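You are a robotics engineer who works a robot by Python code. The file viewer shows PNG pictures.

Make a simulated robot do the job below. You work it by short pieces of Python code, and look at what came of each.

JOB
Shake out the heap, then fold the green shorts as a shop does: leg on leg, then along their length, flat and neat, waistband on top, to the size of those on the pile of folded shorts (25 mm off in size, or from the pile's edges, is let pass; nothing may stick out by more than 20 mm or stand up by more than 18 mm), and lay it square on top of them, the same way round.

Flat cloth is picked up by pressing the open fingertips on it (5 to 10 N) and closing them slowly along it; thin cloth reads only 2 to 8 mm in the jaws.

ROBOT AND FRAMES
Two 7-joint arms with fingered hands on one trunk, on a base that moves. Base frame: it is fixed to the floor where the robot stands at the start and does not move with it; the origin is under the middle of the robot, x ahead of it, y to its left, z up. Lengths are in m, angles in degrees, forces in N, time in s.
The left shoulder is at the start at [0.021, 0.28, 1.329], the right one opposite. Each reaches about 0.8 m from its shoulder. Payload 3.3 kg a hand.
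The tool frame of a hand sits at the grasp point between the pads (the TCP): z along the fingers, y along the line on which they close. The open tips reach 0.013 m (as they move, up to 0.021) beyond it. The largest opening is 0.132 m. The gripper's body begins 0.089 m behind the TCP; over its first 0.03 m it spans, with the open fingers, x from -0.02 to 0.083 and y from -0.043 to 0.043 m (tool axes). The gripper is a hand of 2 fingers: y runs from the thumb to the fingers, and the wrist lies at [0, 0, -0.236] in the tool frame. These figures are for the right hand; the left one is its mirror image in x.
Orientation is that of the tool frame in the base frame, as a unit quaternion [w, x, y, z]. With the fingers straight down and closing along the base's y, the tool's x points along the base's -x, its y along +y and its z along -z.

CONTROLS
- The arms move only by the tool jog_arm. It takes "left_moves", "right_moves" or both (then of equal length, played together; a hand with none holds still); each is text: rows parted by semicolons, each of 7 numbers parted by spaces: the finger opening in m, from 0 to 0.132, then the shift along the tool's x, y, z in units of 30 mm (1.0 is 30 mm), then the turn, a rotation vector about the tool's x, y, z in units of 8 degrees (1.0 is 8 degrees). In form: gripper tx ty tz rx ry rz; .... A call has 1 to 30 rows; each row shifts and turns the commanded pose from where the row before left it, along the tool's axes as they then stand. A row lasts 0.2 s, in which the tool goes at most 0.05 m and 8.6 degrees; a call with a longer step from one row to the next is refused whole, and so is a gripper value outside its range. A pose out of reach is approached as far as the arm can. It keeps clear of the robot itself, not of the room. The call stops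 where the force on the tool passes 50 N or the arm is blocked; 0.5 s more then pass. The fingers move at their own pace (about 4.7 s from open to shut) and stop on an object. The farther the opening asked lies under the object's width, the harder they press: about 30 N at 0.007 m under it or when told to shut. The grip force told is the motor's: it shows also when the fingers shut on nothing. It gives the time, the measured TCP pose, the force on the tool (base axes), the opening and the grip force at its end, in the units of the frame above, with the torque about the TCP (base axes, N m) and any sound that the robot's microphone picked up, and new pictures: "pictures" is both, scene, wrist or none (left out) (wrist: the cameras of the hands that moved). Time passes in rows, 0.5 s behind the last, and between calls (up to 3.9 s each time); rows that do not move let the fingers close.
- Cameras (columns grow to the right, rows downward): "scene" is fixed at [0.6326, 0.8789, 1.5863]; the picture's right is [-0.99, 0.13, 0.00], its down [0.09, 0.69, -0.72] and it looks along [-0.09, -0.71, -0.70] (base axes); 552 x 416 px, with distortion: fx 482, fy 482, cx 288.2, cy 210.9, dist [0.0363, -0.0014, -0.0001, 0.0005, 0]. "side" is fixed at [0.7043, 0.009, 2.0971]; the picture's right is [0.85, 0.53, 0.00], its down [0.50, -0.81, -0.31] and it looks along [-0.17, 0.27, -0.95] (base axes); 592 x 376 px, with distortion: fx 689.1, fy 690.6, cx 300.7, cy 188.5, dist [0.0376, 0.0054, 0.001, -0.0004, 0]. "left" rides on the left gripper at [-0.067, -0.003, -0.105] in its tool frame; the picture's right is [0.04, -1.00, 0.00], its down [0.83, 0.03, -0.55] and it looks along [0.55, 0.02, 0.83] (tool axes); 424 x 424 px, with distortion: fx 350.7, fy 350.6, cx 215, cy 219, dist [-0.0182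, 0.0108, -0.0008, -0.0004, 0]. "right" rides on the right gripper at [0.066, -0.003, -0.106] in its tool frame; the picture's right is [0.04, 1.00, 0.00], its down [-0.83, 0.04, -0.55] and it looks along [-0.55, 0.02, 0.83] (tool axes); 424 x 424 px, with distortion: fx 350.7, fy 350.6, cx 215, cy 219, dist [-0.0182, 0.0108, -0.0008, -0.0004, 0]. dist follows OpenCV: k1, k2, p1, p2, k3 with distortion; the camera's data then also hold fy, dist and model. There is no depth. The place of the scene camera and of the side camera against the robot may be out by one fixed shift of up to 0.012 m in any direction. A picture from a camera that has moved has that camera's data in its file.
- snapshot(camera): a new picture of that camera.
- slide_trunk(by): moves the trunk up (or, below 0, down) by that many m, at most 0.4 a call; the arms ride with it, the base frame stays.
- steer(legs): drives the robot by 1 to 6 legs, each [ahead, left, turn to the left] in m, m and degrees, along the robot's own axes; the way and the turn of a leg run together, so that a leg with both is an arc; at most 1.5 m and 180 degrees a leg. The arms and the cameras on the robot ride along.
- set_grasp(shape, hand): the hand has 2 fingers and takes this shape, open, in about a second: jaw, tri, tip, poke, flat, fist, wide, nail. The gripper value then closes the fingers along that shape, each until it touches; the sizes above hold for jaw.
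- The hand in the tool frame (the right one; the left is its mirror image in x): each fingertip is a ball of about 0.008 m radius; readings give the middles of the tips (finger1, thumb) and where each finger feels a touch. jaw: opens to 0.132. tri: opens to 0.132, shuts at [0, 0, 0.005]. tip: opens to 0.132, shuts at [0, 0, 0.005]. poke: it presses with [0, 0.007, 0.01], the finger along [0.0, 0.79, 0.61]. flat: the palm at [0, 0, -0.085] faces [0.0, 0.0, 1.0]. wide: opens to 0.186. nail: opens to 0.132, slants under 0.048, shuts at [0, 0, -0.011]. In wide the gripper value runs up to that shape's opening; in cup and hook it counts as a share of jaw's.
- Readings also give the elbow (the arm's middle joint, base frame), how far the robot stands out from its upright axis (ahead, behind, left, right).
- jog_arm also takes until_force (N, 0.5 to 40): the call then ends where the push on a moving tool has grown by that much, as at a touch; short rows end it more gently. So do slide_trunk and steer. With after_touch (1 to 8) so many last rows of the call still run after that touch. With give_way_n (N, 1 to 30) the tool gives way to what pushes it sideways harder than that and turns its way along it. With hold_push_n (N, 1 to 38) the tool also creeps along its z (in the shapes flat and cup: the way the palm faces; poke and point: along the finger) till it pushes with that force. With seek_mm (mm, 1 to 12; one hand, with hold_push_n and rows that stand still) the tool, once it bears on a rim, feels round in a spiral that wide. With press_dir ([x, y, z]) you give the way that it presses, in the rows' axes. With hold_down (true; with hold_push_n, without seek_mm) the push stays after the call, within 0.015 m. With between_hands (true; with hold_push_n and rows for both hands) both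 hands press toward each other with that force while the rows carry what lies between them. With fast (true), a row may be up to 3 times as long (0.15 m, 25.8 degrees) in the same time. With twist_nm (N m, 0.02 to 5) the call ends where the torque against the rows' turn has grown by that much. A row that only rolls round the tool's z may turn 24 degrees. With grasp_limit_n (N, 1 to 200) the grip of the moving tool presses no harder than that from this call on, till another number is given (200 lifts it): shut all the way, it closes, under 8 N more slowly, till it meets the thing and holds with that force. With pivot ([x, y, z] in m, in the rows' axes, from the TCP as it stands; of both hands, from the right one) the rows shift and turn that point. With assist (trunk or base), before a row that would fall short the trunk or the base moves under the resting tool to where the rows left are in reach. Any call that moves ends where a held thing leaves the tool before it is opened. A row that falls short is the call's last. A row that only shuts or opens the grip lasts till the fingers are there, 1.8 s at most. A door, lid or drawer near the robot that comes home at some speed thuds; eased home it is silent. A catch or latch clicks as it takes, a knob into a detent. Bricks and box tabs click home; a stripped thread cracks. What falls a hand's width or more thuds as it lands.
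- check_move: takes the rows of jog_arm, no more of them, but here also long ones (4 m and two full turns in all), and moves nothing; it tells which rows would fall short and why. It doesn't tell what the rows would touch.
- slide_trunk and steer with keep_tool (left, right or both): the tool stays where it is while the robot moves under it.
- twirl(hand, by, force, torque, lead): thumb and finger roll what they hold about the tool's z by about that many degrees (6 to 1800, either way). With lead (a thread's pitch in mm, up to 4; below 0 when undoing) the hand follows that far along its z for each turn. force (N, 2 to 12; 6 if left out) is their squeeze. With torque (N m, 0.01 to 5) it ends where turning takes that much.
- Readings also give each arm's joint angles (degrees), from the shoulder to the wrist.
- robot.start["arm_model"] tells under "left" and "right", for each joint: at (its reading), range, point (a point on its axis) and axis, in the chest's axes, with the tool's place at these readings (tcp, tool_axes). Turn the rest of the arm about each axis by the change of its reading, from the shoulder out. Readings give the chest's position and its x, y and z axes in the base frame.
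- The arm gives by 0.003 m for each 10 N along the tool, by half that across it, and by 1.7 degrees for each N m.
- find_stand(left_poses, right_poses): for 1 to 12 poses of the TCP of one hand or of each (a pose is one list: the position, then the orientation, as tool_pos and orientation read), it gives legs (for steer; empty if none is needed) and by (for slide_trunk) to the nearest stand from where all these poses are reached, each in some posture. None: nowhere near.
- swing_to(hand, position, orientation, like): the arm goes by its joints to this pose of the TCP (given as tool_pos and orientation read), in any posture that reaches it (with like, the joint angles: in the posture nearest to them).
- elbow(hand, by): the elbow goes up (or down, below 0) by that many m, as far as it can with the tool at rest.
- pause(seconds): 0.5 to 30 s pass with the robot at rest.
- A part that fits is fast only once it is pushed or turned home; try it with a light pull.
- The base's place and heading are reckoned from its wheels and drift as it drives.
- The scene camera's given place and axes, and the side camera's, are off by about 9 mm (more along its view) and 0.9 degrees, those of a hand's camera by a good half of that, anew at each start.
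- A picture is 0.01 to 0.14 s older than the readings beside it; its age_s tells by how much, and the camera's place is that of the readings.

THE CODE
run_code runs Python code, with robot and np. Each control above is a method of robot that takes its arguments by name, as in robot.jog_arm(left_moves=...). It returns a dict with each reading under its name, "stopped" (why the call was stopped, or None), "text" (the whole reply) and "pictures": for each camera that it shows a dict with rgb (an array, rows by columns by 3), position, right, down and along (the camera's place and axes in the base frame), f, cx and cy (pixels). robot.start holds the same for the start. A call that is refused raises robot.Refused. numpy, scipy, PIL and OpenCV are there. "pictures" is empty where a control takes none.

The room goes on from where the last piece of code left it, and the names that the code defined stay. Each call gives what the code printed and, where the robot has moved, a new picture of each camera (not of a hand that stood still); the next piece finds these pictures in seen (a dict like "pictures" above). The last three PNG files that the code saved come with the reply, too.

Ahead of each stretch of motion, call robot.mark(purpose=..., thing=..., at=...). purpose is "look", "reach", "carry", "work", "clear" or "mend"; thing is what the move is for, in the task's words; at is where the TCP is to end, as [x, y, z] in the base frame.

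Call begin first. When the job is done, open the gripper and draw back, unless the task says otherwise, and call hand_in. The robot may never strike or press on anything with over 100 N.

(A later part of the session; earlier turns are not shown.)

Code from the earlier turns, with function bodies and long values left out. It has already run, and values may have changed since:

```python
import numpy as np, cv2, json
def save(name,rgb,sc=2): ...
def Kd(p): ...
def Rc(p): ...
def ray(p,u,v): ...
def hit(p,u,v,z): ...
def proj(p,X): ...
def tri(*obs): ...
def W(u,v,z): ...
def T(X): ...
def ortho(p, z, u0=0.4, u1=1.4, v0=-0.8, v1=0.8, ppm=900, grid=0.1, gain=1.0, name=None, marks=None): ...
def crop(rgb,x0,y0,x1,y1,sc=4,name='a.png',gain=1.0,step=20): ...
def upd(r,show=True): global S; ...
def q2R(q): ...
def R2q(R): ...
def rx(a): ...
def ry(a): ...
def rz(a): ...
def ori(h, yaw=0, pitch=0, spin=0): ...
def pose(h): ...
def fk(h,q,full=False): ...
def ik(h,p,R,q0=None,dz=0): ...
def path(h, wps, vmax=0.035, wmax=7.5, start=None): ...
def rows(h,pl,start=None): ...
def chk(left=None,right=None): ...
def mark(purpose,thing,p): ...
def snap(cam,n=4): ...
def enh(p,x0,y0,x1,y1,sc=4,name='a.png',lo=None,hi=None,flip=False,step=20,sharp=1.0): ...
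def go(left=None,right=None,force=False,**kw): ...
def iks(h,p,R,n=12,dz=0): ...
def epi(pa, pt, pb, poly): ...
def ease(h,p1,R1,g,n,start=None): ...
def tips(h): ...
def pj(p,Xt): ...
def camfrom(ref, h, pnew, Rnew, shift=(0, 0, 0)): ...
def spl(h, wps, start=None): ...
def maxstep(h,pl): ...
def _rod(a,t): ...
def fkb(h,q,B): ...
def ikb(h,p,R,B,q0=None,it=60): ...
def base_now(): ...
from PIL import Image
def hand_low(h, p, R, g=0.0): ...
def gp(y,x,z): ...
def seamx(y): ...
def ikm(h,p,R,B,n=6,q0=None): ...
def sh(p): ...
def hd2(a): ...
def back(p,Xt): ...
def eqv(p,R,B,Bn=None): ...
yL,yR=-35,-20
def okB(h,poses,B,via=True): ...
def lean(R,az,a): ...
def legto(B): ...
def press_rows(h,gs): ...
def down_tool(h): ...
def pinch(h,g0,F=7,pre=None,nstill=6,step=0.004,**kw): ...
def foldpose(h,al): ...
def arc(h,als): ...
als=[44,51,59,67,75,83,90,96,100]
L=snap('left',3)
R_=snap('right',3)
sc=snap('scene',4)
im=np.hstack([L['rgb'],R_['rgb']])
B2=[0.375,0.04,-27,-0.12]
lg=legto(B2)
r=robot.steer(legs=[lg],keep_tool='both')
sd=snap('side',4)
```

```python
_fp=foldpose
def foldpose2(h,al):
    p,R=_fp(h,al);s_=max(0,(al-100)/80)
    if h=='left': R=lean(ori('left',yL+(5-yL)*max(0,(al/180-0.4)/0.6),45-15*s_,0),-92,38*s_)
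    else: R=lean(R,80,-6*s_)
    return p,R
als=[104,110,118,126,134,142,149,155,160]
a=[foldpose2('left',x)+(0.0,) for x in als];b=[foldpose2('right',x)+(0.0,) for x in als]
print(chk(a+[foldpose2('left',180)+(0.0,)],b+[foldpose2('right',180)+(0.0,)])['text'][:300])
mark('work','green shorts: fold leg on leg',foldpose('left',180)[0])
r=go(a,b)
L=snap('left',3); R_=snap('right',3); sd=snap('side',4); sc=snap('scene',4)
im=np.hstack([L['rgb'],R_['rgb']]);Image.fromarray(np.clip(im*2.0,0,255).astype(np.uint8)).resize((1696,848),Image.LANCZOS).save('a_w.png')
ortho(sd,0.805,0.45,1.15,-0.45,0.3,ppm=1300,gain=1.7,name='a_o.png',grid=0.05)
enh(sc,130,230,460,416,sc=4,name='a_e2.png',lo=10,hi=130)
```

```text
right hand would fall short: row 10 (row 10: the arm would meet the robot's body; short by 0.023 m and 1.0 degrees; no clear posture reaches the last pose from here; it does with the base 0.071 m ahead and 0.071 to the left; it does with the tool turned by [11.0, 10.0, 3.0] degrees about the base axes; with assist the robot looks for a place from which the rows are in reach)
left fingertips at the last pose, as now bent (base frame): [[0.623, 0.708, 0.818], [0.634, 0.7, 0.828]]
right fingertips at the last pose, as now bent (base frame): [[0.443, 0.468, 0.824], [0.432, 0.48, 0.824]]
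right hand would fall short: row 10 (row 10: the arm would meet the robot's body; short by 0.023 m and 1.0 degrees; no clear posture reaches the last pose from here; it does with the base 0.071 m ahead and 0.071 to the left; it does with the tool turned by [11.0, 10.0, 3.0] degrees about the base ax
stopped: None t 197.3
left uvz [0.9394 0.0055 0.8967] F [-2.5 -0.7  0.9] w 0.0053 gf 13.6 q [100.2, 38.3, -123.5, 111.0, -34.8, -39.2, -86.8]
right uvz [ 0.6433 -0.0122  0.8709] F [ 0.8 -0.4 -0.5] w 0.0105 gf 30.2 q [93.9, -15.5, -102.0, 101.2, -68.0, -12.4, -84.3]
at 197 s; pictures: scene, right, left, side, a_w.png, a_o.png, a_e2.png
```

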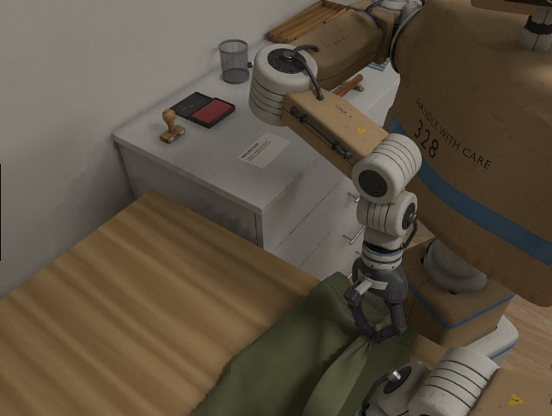

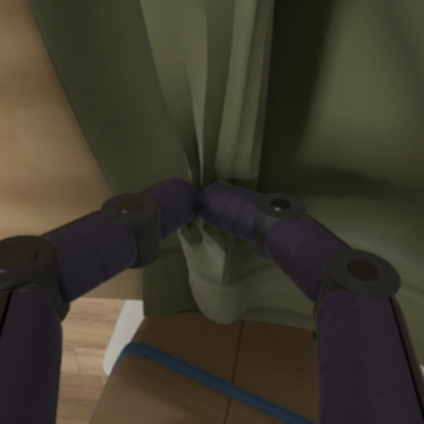

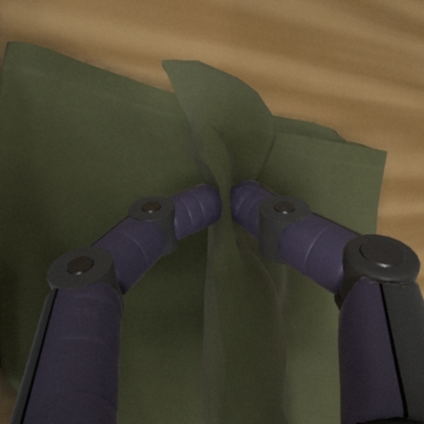

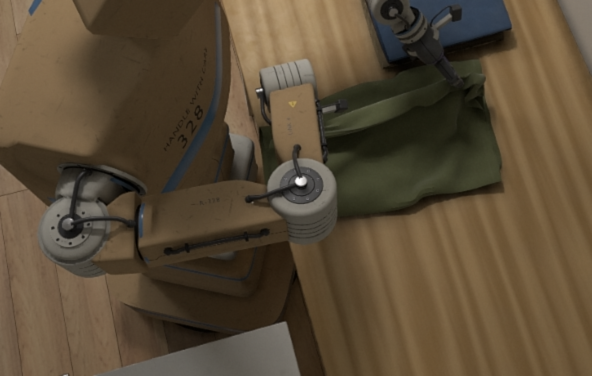

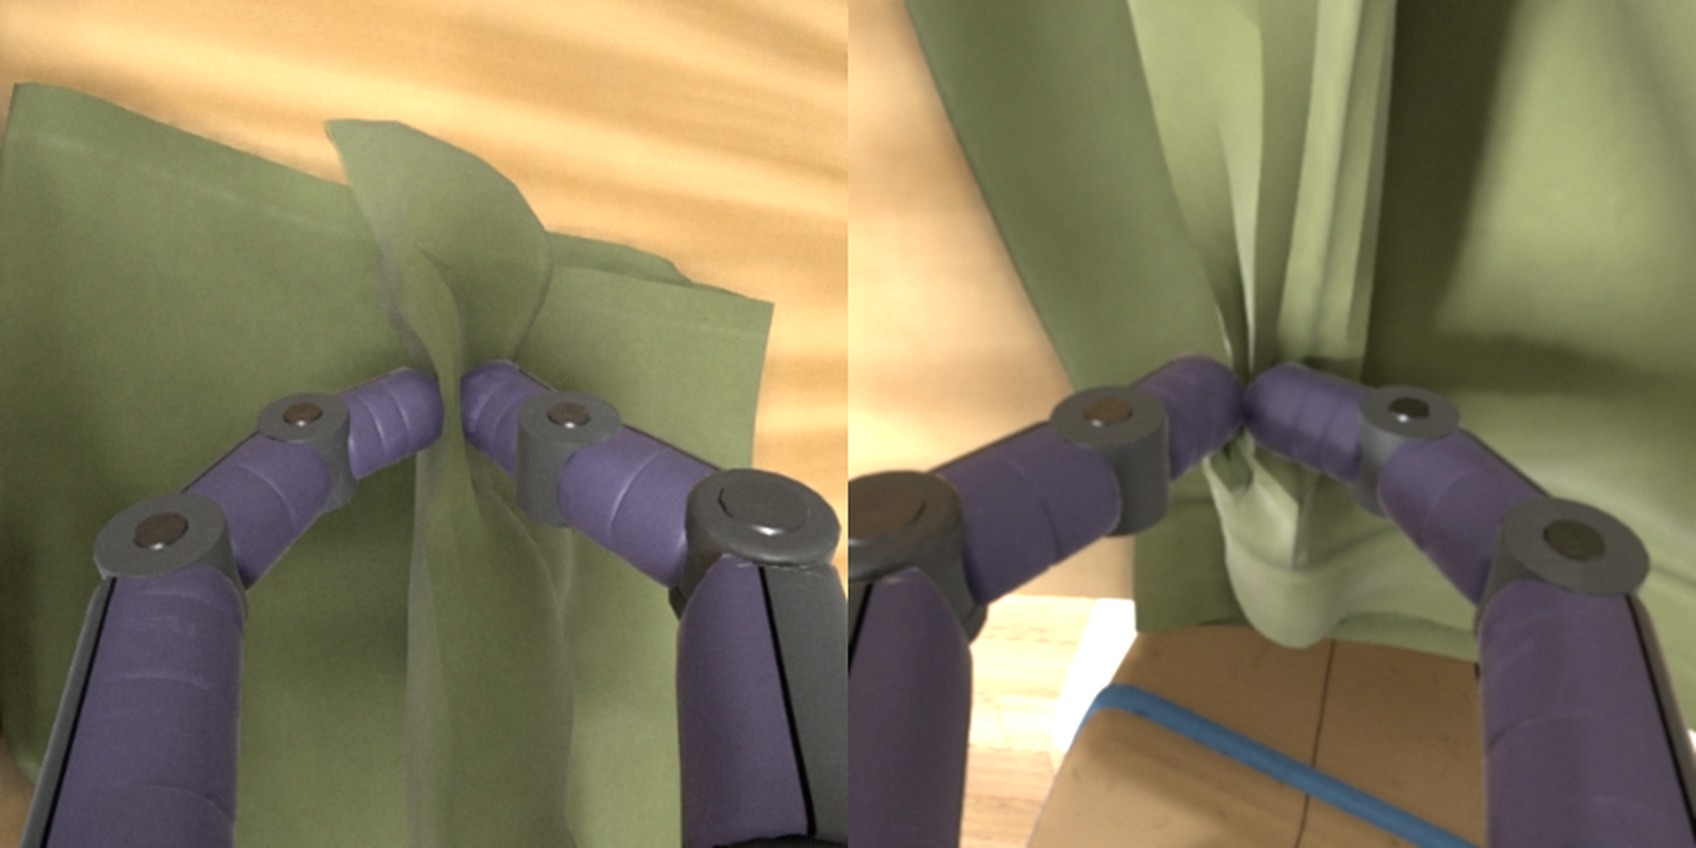

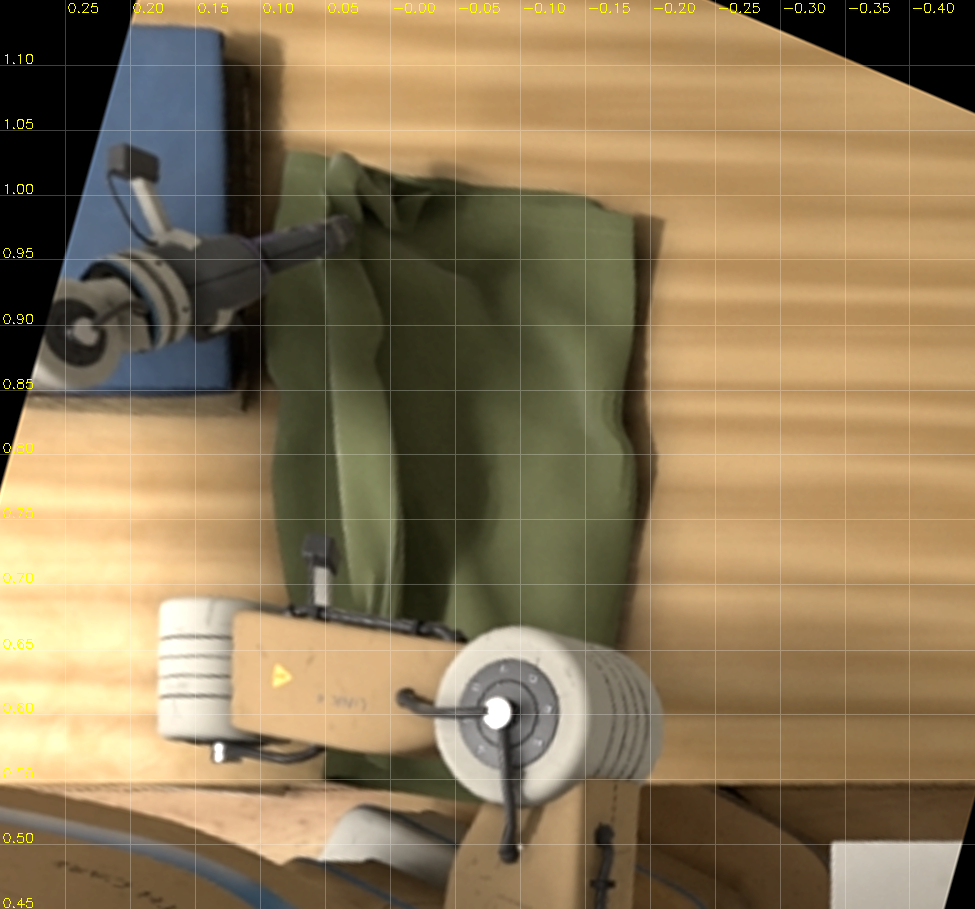

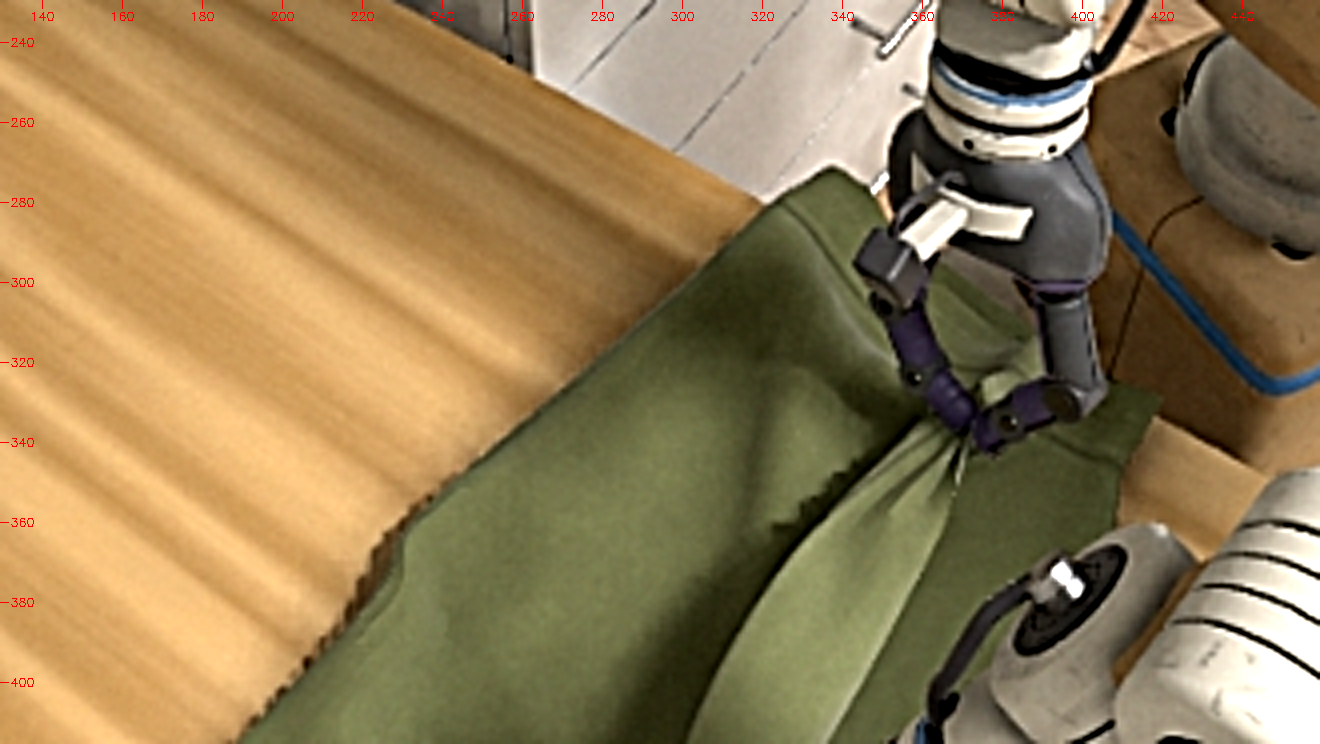

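```python
def hand_pts(h,p,R,g=0.0):
    a=g/2
    pts=[((0,s*(0.009+a),0.005),0.008) for s in (1,-1)]+[((0,s*(0.025+0.8*a),-0.02),0.010) for s in (1,-1)]+[((0,s*(0.04+0.45*a),-0.05),0.012) for s in (1,-1)]
    sx=1 if h=='right' else -1
    pts+=[((x*sx,y,z),0.0) for x in (-0.022,0.022) for y in (-0.046,0.046) for z in (-0.09,-0.138)]+[((0.083*sx,y,z),0.0) for y in (-0.015,0.015) for z in (-0.09,-0.12)]+[((0,0,-0.17),0.045),((0,0,-0.236),0.055)]
    return [(np.array(p)+R@np.array(q),r) for q,r in pts]
def pile_clear(h,p,R,g):
    z=[X[2]-r for X,r in hand_pts(h,p,R,g) if X[0]+r>0.835 and X[0]-r<1.11 and X[1]+r>0.097]
    return round(min(z)-0.848,3) if z else 9
RLe=foldpose2('left',180)[1];RRe=lean(ori('right',-5,8,0),80,16);RRe2=lean(ori('right',-5,6,0),80,26)
pLe=gp(0.379,0.222,0.836);pRe=gp(0.089,0.160,0.832);print(pLe,pRe)
a=spl('left',[(gp(0.379,0.217,0.862),foldpose2('left',172)[1],0,2),(pLe,RLe,0,3)])
b=spl('right',[(gp(0.089,0.153,0.85),lean(ori('right',-5,9,0),80,13),0,2),(pRe,RRe,0,3)])
a+=path('left',[(pLe+[0,0.002,0.001],RLe,0.015,2),(pLe+[0,0.008,0.004],RLe,0.028,2)],start=a[-1])
b+=path('right',[(pRe+[0,0.002,0.0],RRe,0.015,2),(pRe+[0,0.008,0.001],RRe,0.028,2)],start=b[-1])
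a+=spl('left',[(pLe+[0.002,0.04,0.024],RLe,0.028,3),(pLe+[-0.005,0.075,0.075],RLe,0.03,3),(pLe+[-0.02,0.10,0.13],RLe,0.03,3)],start=a[-1])
b+=spl('right',[(pRe+[0.004,0.042,0.008],RRe2,0.028,3),(pRe+[0.012,0.058,0.05],RRe2,0.03,3),(pRe+[0.025,0.05,0.11],RRe2,0.03,3)],start=b[-1])
print([pile_clear('left',*x) for x in a]);print([round(hand_low('left',*x),3) for x in a]);print([round(hand_low('right',*x),3) for x in b])
print(chk(a,b)['text'][:400])
```

```text
[0.94150141 0.02140507 0.836     ] [0.64543006 0.0045008  0.832     ]
[np.float64(0.097), np.float64(0.062), np.float64(0.049), np.float64(0.04), np.float64(0.032), np.float64(0.032), np.float64(0.033), np.float64(-0.014), np.float64(-0.012), np.float64(-0.008), np.float64(-0.015), np.float64(-0.006), np.float64(0.0), np.float64(0.018), np.float64(0.037), np.float64(0.055), np.float64(0.074), np.float64(0.092)]
[np.float64(0.862), np.float64(0.845), np.float64(0.834), np.float64(0.825), np.float64(0.819), np.float64(0.815), np.float64(0.815), np.float64(0.813), np.float64(0.814), np.float64(0.819), np.float64(0.825), np.float64(0.834), np.float64(0.848), np.float64(0.866), np.float64(0.885), np.float64(0.903), np.float64(0.922), np.float64(0.94)]
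[np.float64(0.845), np.float64(0.835), np.float64(0.828), np.float64(0.822), np.float64(0.817), np.float64(0.815), np.float64(0.815), np.float64(0.813), np.float64(0.814), np.float64(0.813), np.float64(0.813), np.float64(0.818), np.float64(0.827), np.float64(0.842), np.float64(0.859), np.float64(0.878), np.float64(0.898), np.float64(0.919)]
every row is in reach
left fingertips at the last pose, as now bent (base frame): [[0.534, 0.762, 0.96], [0.545, 0.755, 0.969]]
right fingertips at the last pose, as now bent (base frame): [[0.418, 0.526, 0.939], [0.408, 0.537, 0.944]]
every row is in reach
left fingertips at the last pose, as now bent (base frame): [[0.534, 0.762, 0.96], [0.545, 0.755, 0.969]]
right fingertips at the last pose, as now bent (base frame): [[0.418, 0.526, 0.939], [0.408, 0.537, 0.944]]
at 197 s; pictures: scene, side
```

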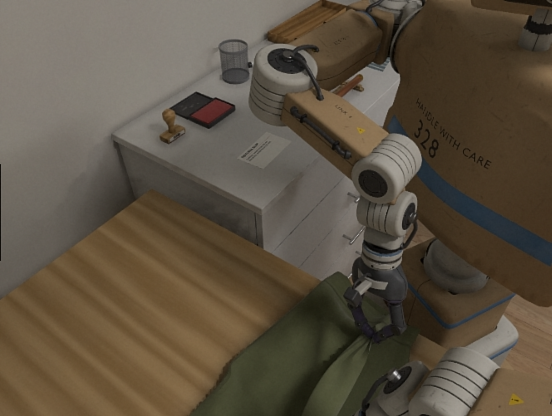

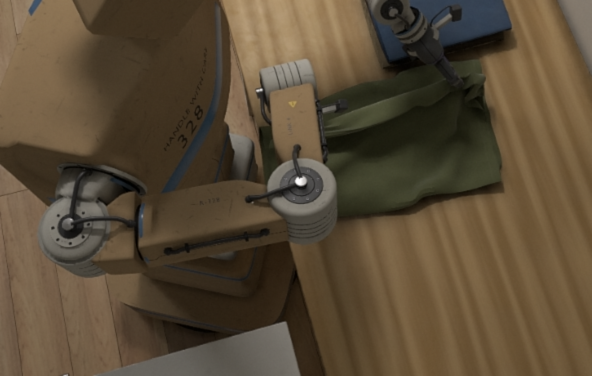

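```python
pLe=gp(0.379,0.220,0.84)
a=spl('left',[(gp(0.379,0.216,0.865),foldpose2('left',172)[1],0,2),(pLe,RLe,0,3)])
a+=path('left',[(pLe+[0,0.001,0.004],RLe,0.014,2),(pLe+[0,0.004,0.016],RLe,0.026,2)],start=a[-1])
a+=spl('left',[(pLe+[0.002,0.034,0.036],RLe,0.026,3),(pLe+[-0.005,0.07,0.08],RLe,0.03,3),(pLe+[-0.02,0.10,0.13],RLe,0.03,3)],start=a[-1])
pc=[pile_clear('left',*x) for x in a];print(pc);assert min(pc)>-0.002
mark('work','green shorts: fold leg on leg, set the seam down and let go',pLe)
r=go(a,b)
L=snap('left',3); R_=snap('right',3); sd=snap('side',4); sc=snap('scene',4)
im=np.hstack([L['rgb'],R_['rgb']]);Image.fromarray(np.clip(im*2.0,0,255).astype(np.uint8)).resize((1696,848),Image.LANCZOS).save('a_w.png')
ortho(sd,0.805,0.45,1.15,-0.45,0.3,ppm=1300,gain=1.7,name='a_o.png',grid=0.05)
enh(sc,130,230,460,416,sc=4,name='a_e2.png',lo=10,hi=130)
```

```text
[np.float64(0.098), np.float64(0.065), np.float64(0.053), np.float64(0.043), np.float64(0.036), np.float64(0.038), np.float64(0.04), np.float64(0.046), np.float64(0.052), np.float64(0.009), np.float64(0.015), np.float64(0.011), np.float64(0.022), np.float64(0.029), np.float64(0.046), np.float64(0.062), np.float64(0.079), np.float64(0.096)]
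stopped: None t 201.5
left uvz [0.9209 0.1198 0.9695] F [-2.3 -0.8  0.9] w 0.03 gf 0.0 q [110.2, 73.1, -116.4, 128.8, -41.5, -24.5, -91.9]
right uvz [0.6706 0.0539 0.9432] F [0. 0. 0.] w 0.0301 gf 0.0 q [95.6, -12.4, -92.1, 95.7, -60.3, -3.0, -92.5]
at 201 s; pictures: scene, right, left, side, a_w.png, a_o.png, a_e2.png
```

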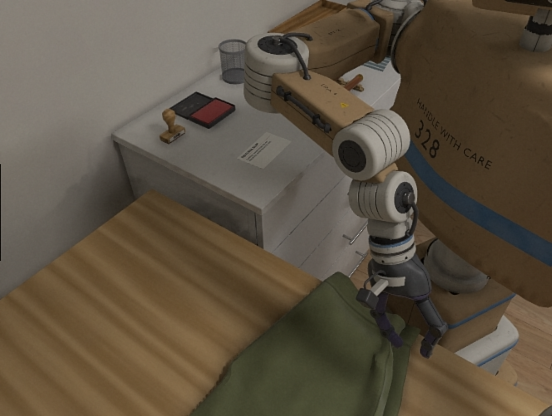

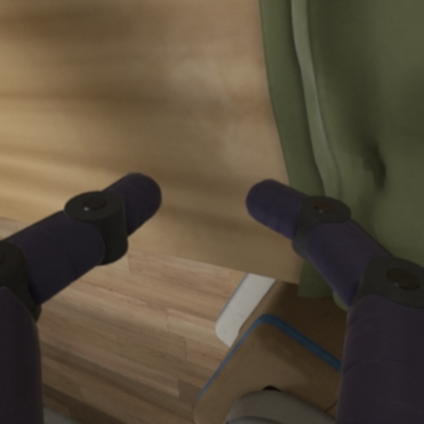

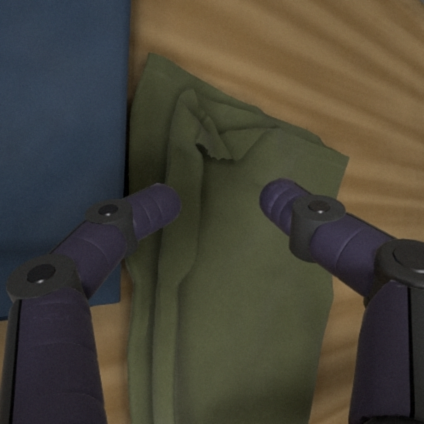

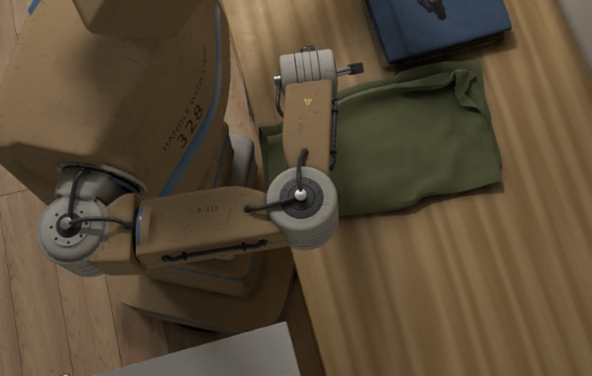

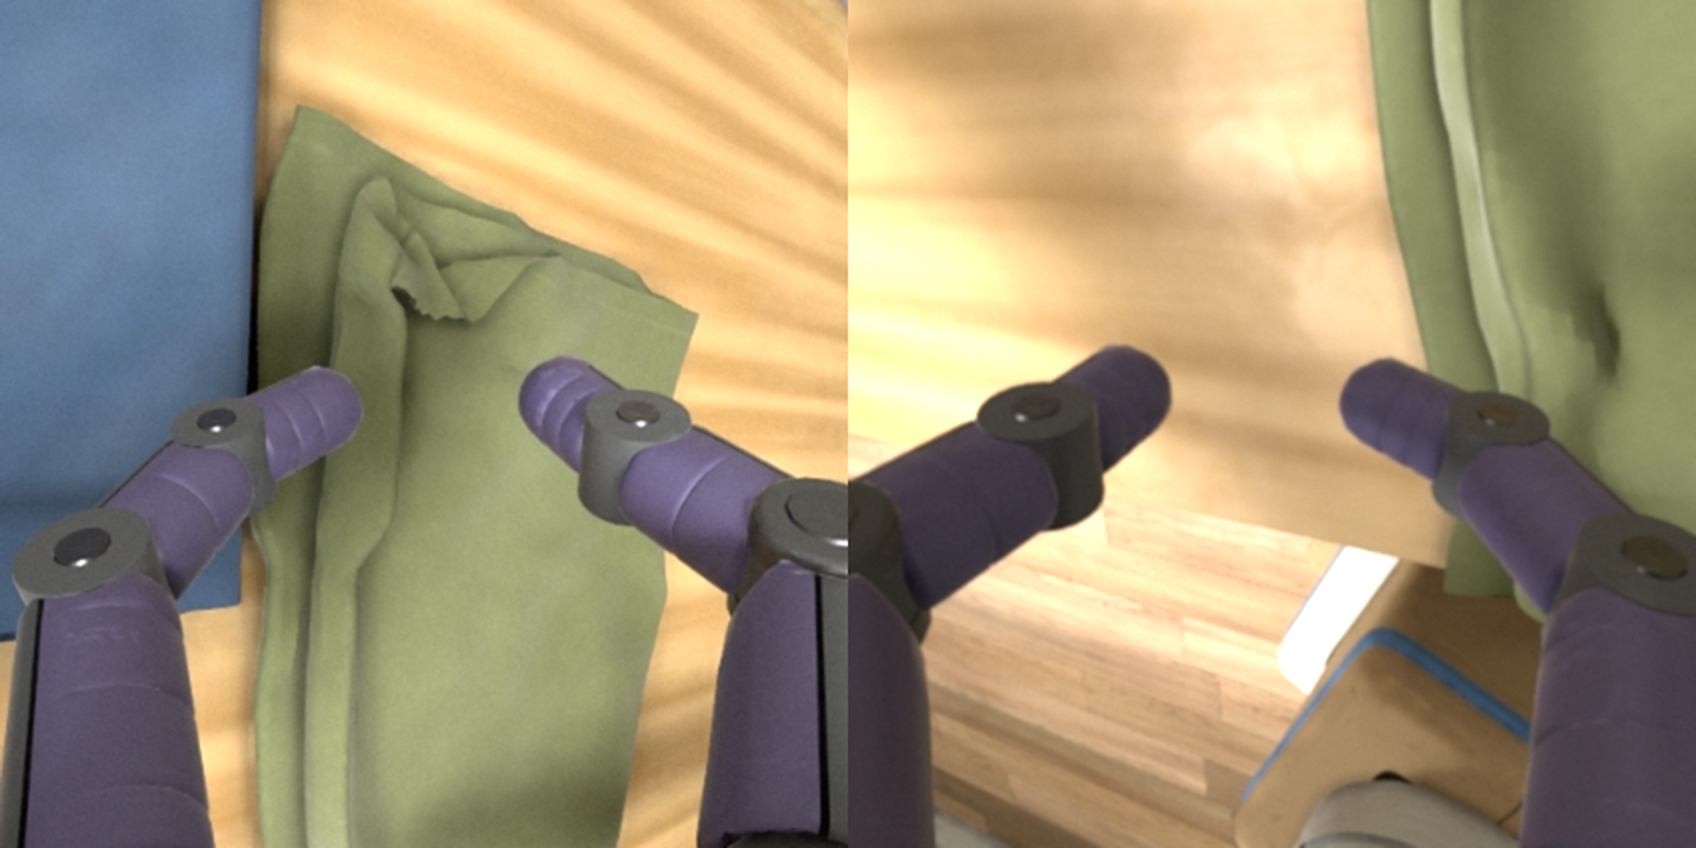

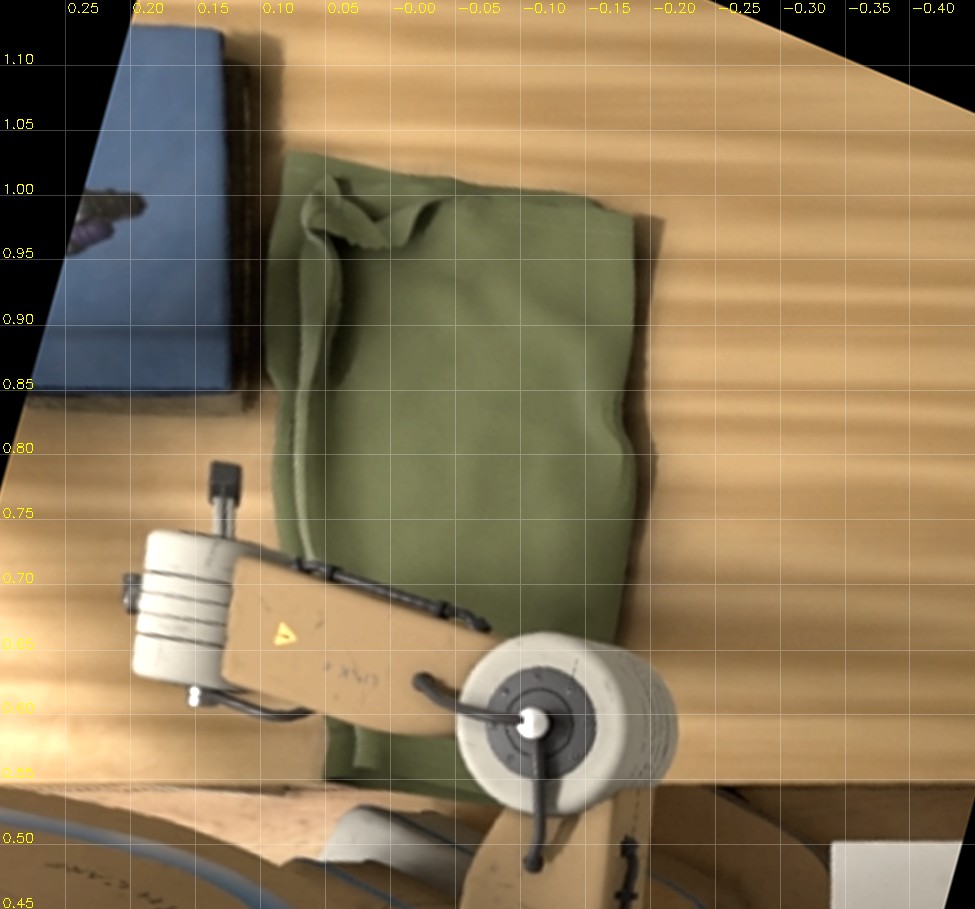

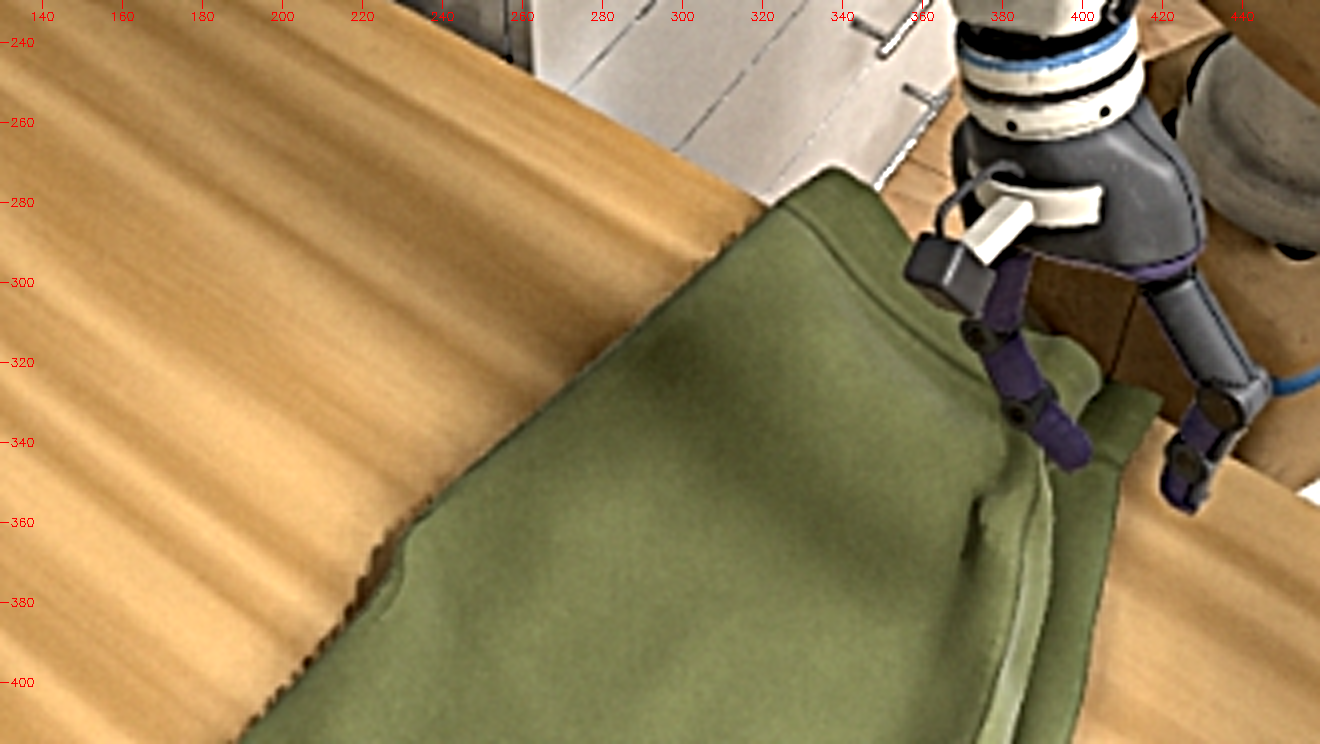

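```python
L=snap('left',8); R_=snap('right',8); sd=snap('side',8); sc=snap('scene',8)
enh(L,110,40,330,220,sc=6,name='a_e.png',lo=20,hi=120,step=10)
enh(sd,380,45,520,150,sc=9,name='a_e2.png',lo=20,hi=120,step=10)
i1=ortho(L,0.812,0.70,1.08,-0.22,0.14,ppm=2200,gain=1.9,grid=0.05)
Image.fromarray(i1).save('a_o.png')
```

```text
at 201 s; pictures: a_e.png, a_e2.png, a_o.png
```

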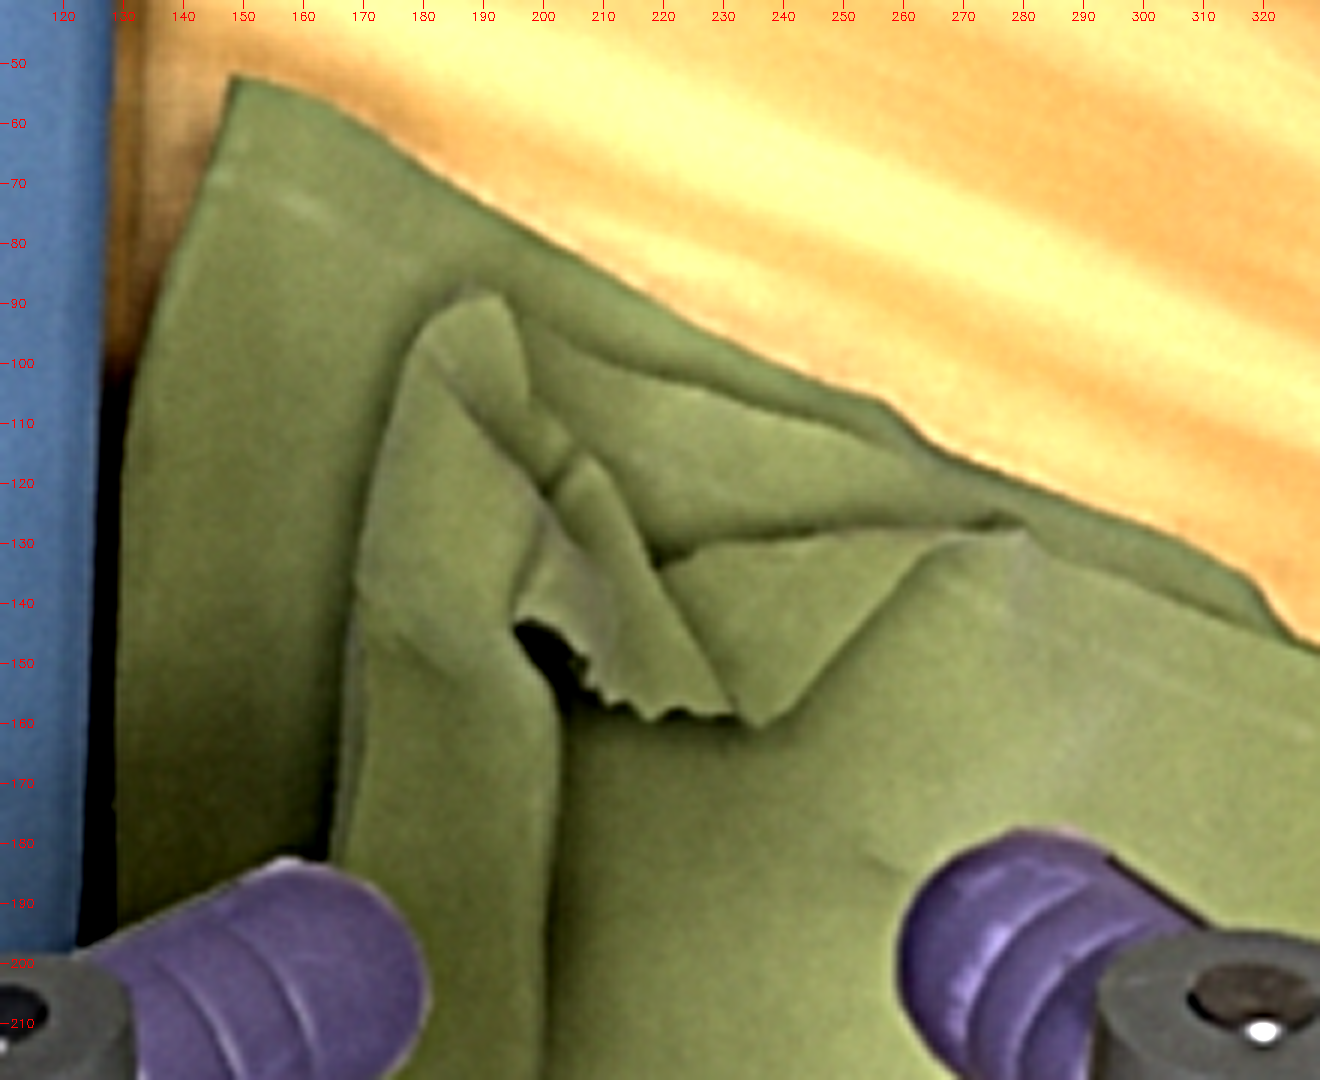

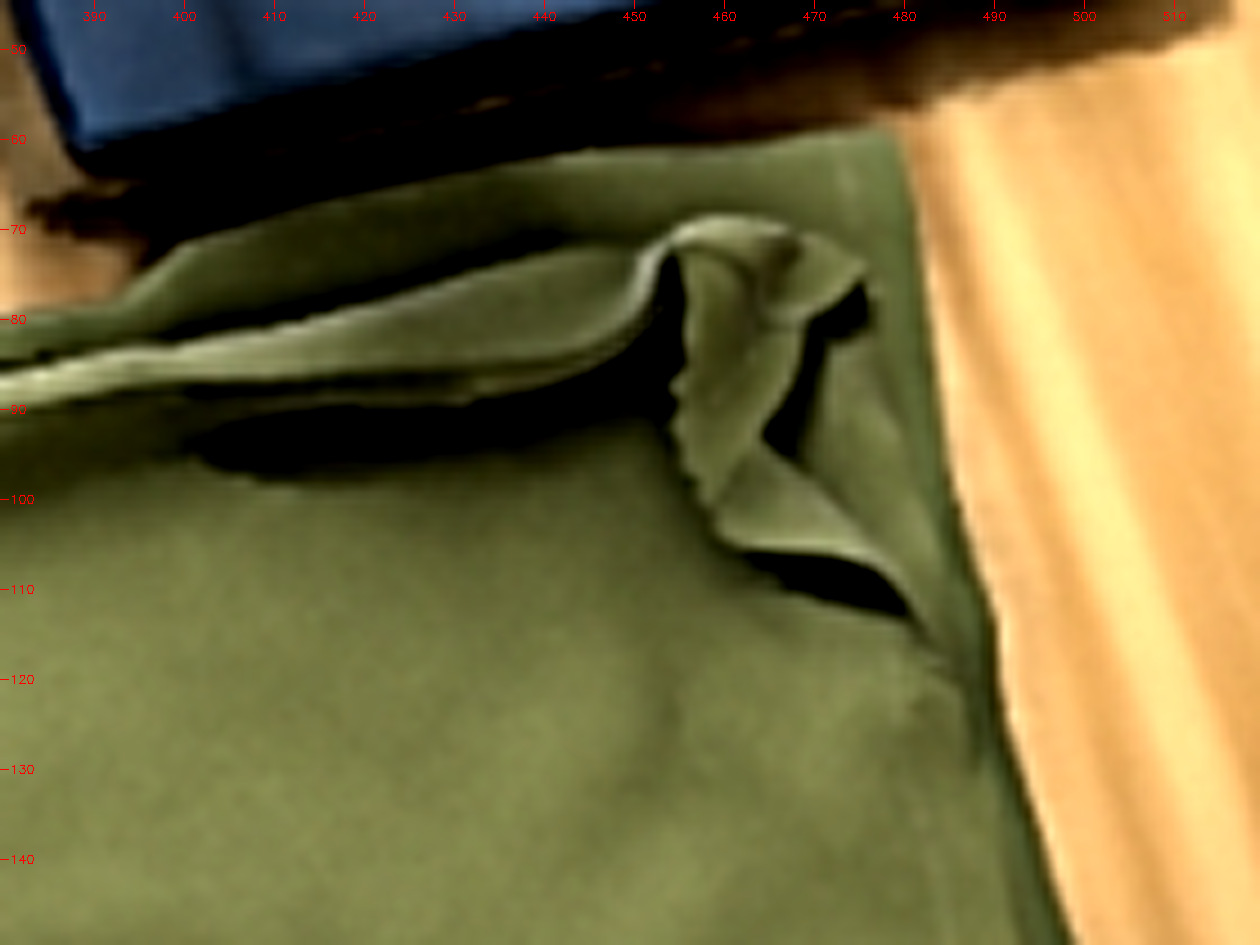

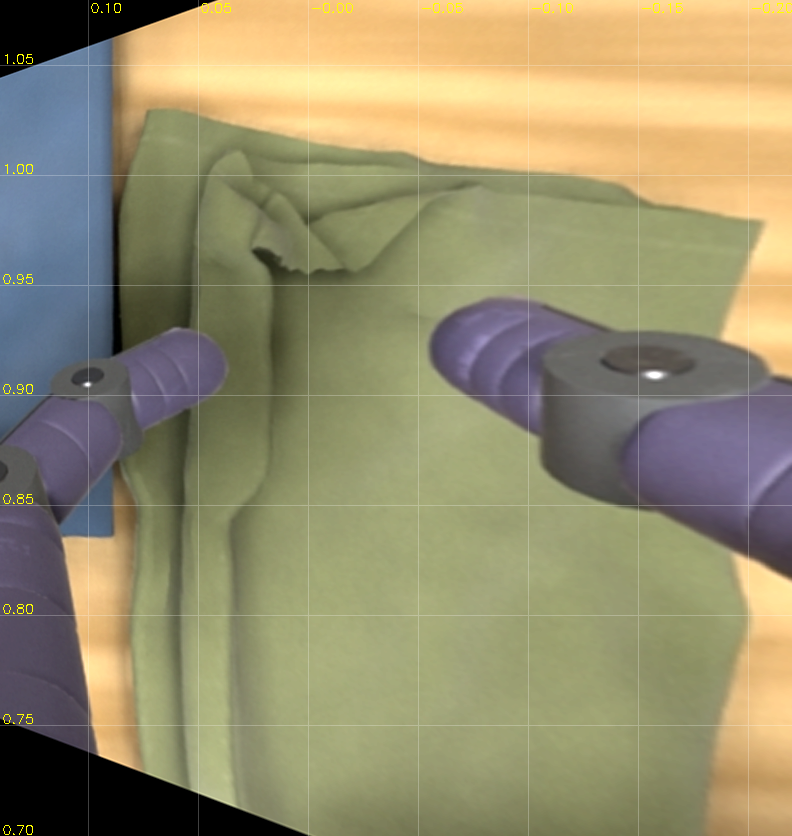

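```python
def tr(*o):
    r_=tri(*o);return T(r_[0]).round(4),np.round(r_[1],4)
off=np.array([2,2])
for nm,a_,b_ in (('tip',(234,159),(459.5,103)),('apex',(196,143),(454,72)),('far',(191,89),(476,75)),('backhem',(280,128),(483,117)),('lipbulge',(201,200),(440,88)),('HL',(149,52),(479,59)),('IR',(348,157),(501,182)),('fold',(220,133),(464.5,93)),('kink',(179,284),(408,88))):
    print(nm,tr((L,)+a_,(sd,b_[0]+1,b_[1]+1)))
enh(sc,310,260,430,416,sc=7,name='a_e2.png',lo=15,hi=110,step=10)
enh(R_,250,0,424,320,sc=3,name='a_e.png',lo=15,hi=110,step=20)
```

```text
tip (array([ 0.9575, -0.0144,  0.8178]), array([0.0004, 0.0004]))
apex (array([0.9621, 0.0444, 0.8413]), array([0.0006, 0.0006]))
far (array([1.0103, 0.0361, 0.818 ]), array([0.0012, 0.0012]))
backhem (array([ 0.99  , -0.0601,  0.8285]), array([0.0011, 0.0011]))
lipbulge (array([0.9229, 0.0249, 0.8277]), array([0.0045, 0.0045]))
HL (array([1.0315, 0.072 , 0.8117]), array([0.0011, 0.0011]))
IR (array([ 0.9783, -0.196 ,  0.8183]), array([0.0007, 0.0007]))
fold (array([0.9768, 0.0041, 0.8175]), array([0.0014, 0.0014]))
kink (array([0.8569, 0.0429, 0.832 ]), array([0.0075, 0.0075]))
at 201 s; pictures: a_e2.png, a_e.png
```

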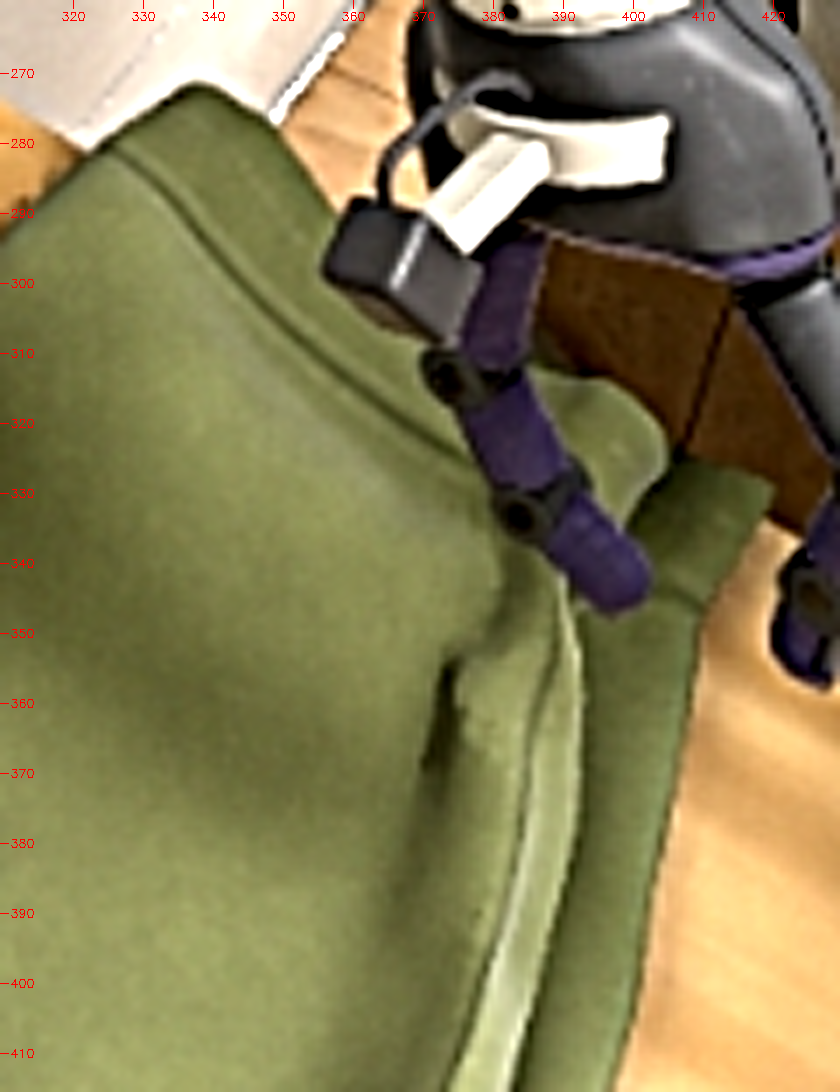

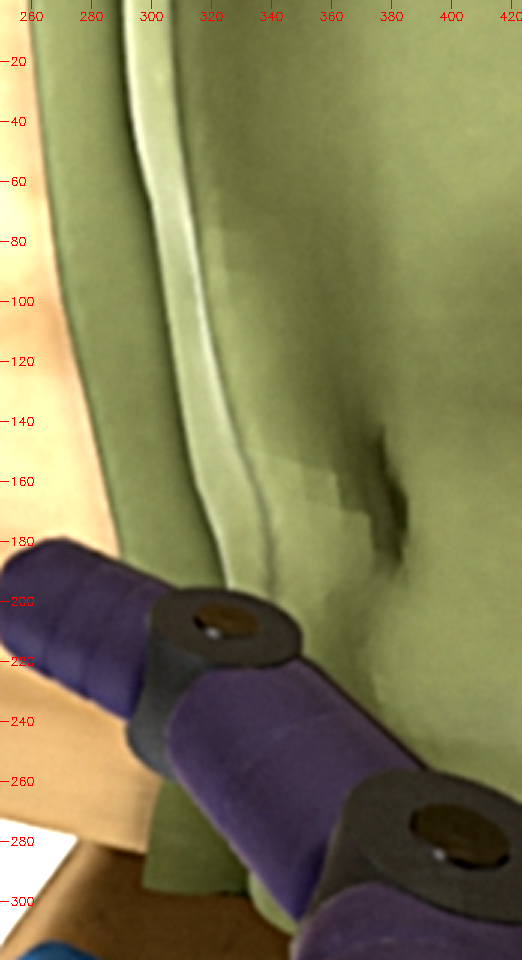

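```python
RLs=ori('left',8,44,0);RRp=ori('right',-5,10,0)
s0=np.array([0.905,-0.012,0.826]);s1=np.array([0.96,0.012,0.825]);s2=np.array([1.01,0.04,0.825]);s3=np.array([1.045,0.055,0.828])
pRp=np.array([0.63,-0.128,0.828])
a=spl('left',[(np.array([0.895,0.04,0.915]),lean(ori('left',6,38,0),-92,15),0.0,4),(s0+[-0.006,0,0.018],RLs,0.0,4),(s0,RLs,0.0,2)])
b=spl('right',[(np.array([0.655,-0.05,0.915]),lean(RRp,80,10),0.0,4),(pRp+[0,0.005,0.02],RRp,0.0,4),(pRp,RRp,0.0,2)])
st=path('left',[(s1,RLs,0,4),(s2,RLs,0,4),(s3,RLs,0,3),(s3+[0.003,0,0.025],RLs,0,2)],start=a[-1])
print([pile_clear('left',*x) for x in a+st]);print(chk(a+st,b+[b[-1]]*len(st))['text'][:200])
```

```text
[np.float64(0.093), np.float64(0.092), np.float64(0.096), np.float64(0.084), 9, 9, 9, 9, 9, 9, 9, 9, 9, 9, 9, 9, 9, 9, 9, 9, np.float64(0.004), np.float64(0.016), np.float64(0.029)]
every row is in reach
left fingertips at the last pose, as now bent (base frame): [[0.654, 0.823, 0.849], [0.693, 0.796, 0.849]]
right fingertips at the last pose, as now bent (base frame): [[0.537, 0.36, 0.822], [0.505, 0.395, 0.822]]
every row is in reach
left fingertips at the last pose, as now bent (base frame): [[0.654, 0.823, 0.849], [0.693, 0.796, 0.849]]
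right fingertips at the last pose, as now bent (base frame): [[0.537, 0
at 201 s; pictures: scene, side
```

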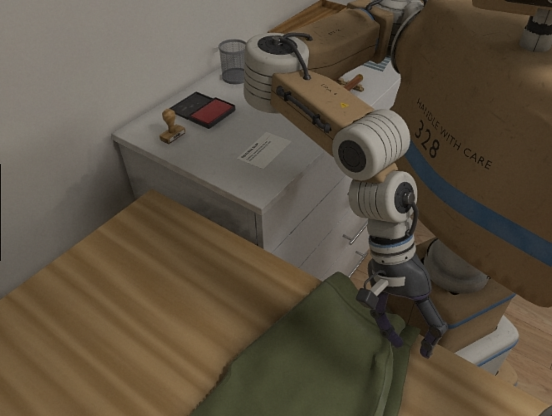

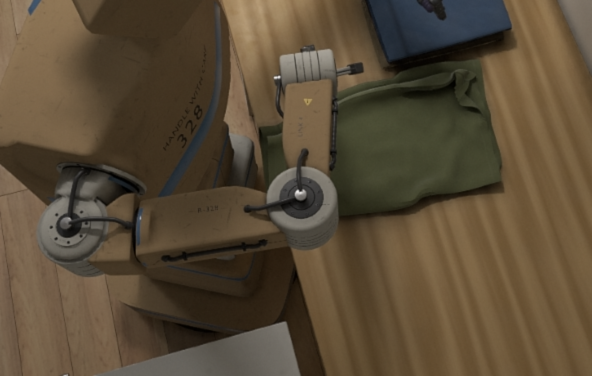

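```python
def rest_on(h,F,g=0.0,n=5,**kw):
    r=robot.jog_arm(**{h+'_moves':'; '.join(['%.4f 0 0 0 0 0 0'%g]*n)},hold_push_n=F,press_dir=down_tool(h),**kw);upd(r);return r
def look(u0=0.45,u1=1.15,v0=-0.3,v1=0.3,z=0.81):
    global L,R_,sd,sc
    L=snap('left',4); R_=snap('right',4); sd=snap('side',6); sc=snap('scene',4)
    im=np.hstack([L['rgb'],R_['rgb']]);Image.fromarray(np.clip(im*2.0,0,255).astype(np.uint8)).resize((1696,848),Image.LANCZOS).save('a_w.png')
    ortho(sd,z,u0,u1,v0,v1,ppm=1500,gain=1.8,name='a_o.png',grid=0.05)
mark('mend','green shorts: turned-back hem corner',s0)
r=go(a,b)
r=rest_on('right',3,hold_down=True)
st=path('left',[(s1,RLs,0,4),(s2,RLs,0,4),(s3,RLs,0,3),(s3+[0.003,0,0.025],RLs,0,2),(s3+[-0.02,0,0.07],RLs,0,3)])
mark('mend','green shorts: stroke the turned-back hem corner flat',s3)
r=go(st,None,force=True)
look()
```

```text
stopped: None t 203.9
left uvz [ 0.9046 -0.013   0.8259] F [-1.3 -0.1  1.6] w 0.0 gf 2.7 q [91.3, -9.5, -134.0, 79.2, -74.7, -27.4, -47.8]
right uvz [ 0.6294 -0.1282  0.8268] F [-0.2 -0.3  0.2] w 0.0 gf 29.8 q [91.8, -4.9, -110.8, 105.7, -69.3, -14.8, -92.9]
stopped: None t 205.1
left uvz [ 0.9047 -0.0131  0.8262] F [-1.1 -0.1  1.6] w 0.0 gf 3.8 q [91.4, -9.5, -134.0, 79.3, -74.7, -27.4, -47.8]
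right uvz [ 0.6292 -0.1277  0.8223] F [-0.1 -0.5 -0.2] w 0.0 gf 30.5 q [91.2, -5.0, -111.3, 105.1, -68.9, -15.3, -93.3]
stopped: None t 208.8
left uvz [1.0259 0.0558 0.8973] F [-1.6 -0.2  1.4] w 0.0039 gf 0.1 q [96.1, 17.5, -118.3, 79.2, -71.0, -34.4, -80.5]
right uvz [ 0.6297 -0.1275  0.817 ] F [-0.8 -0.2  2.8] w 0.0 gf 30.1 q [90.7, -5.0, -111.7, 104.7, -68.5, -15.7, -93.8]
at 209 s; pictures: scene, right, left, side, a_w.png, a_o.png
```

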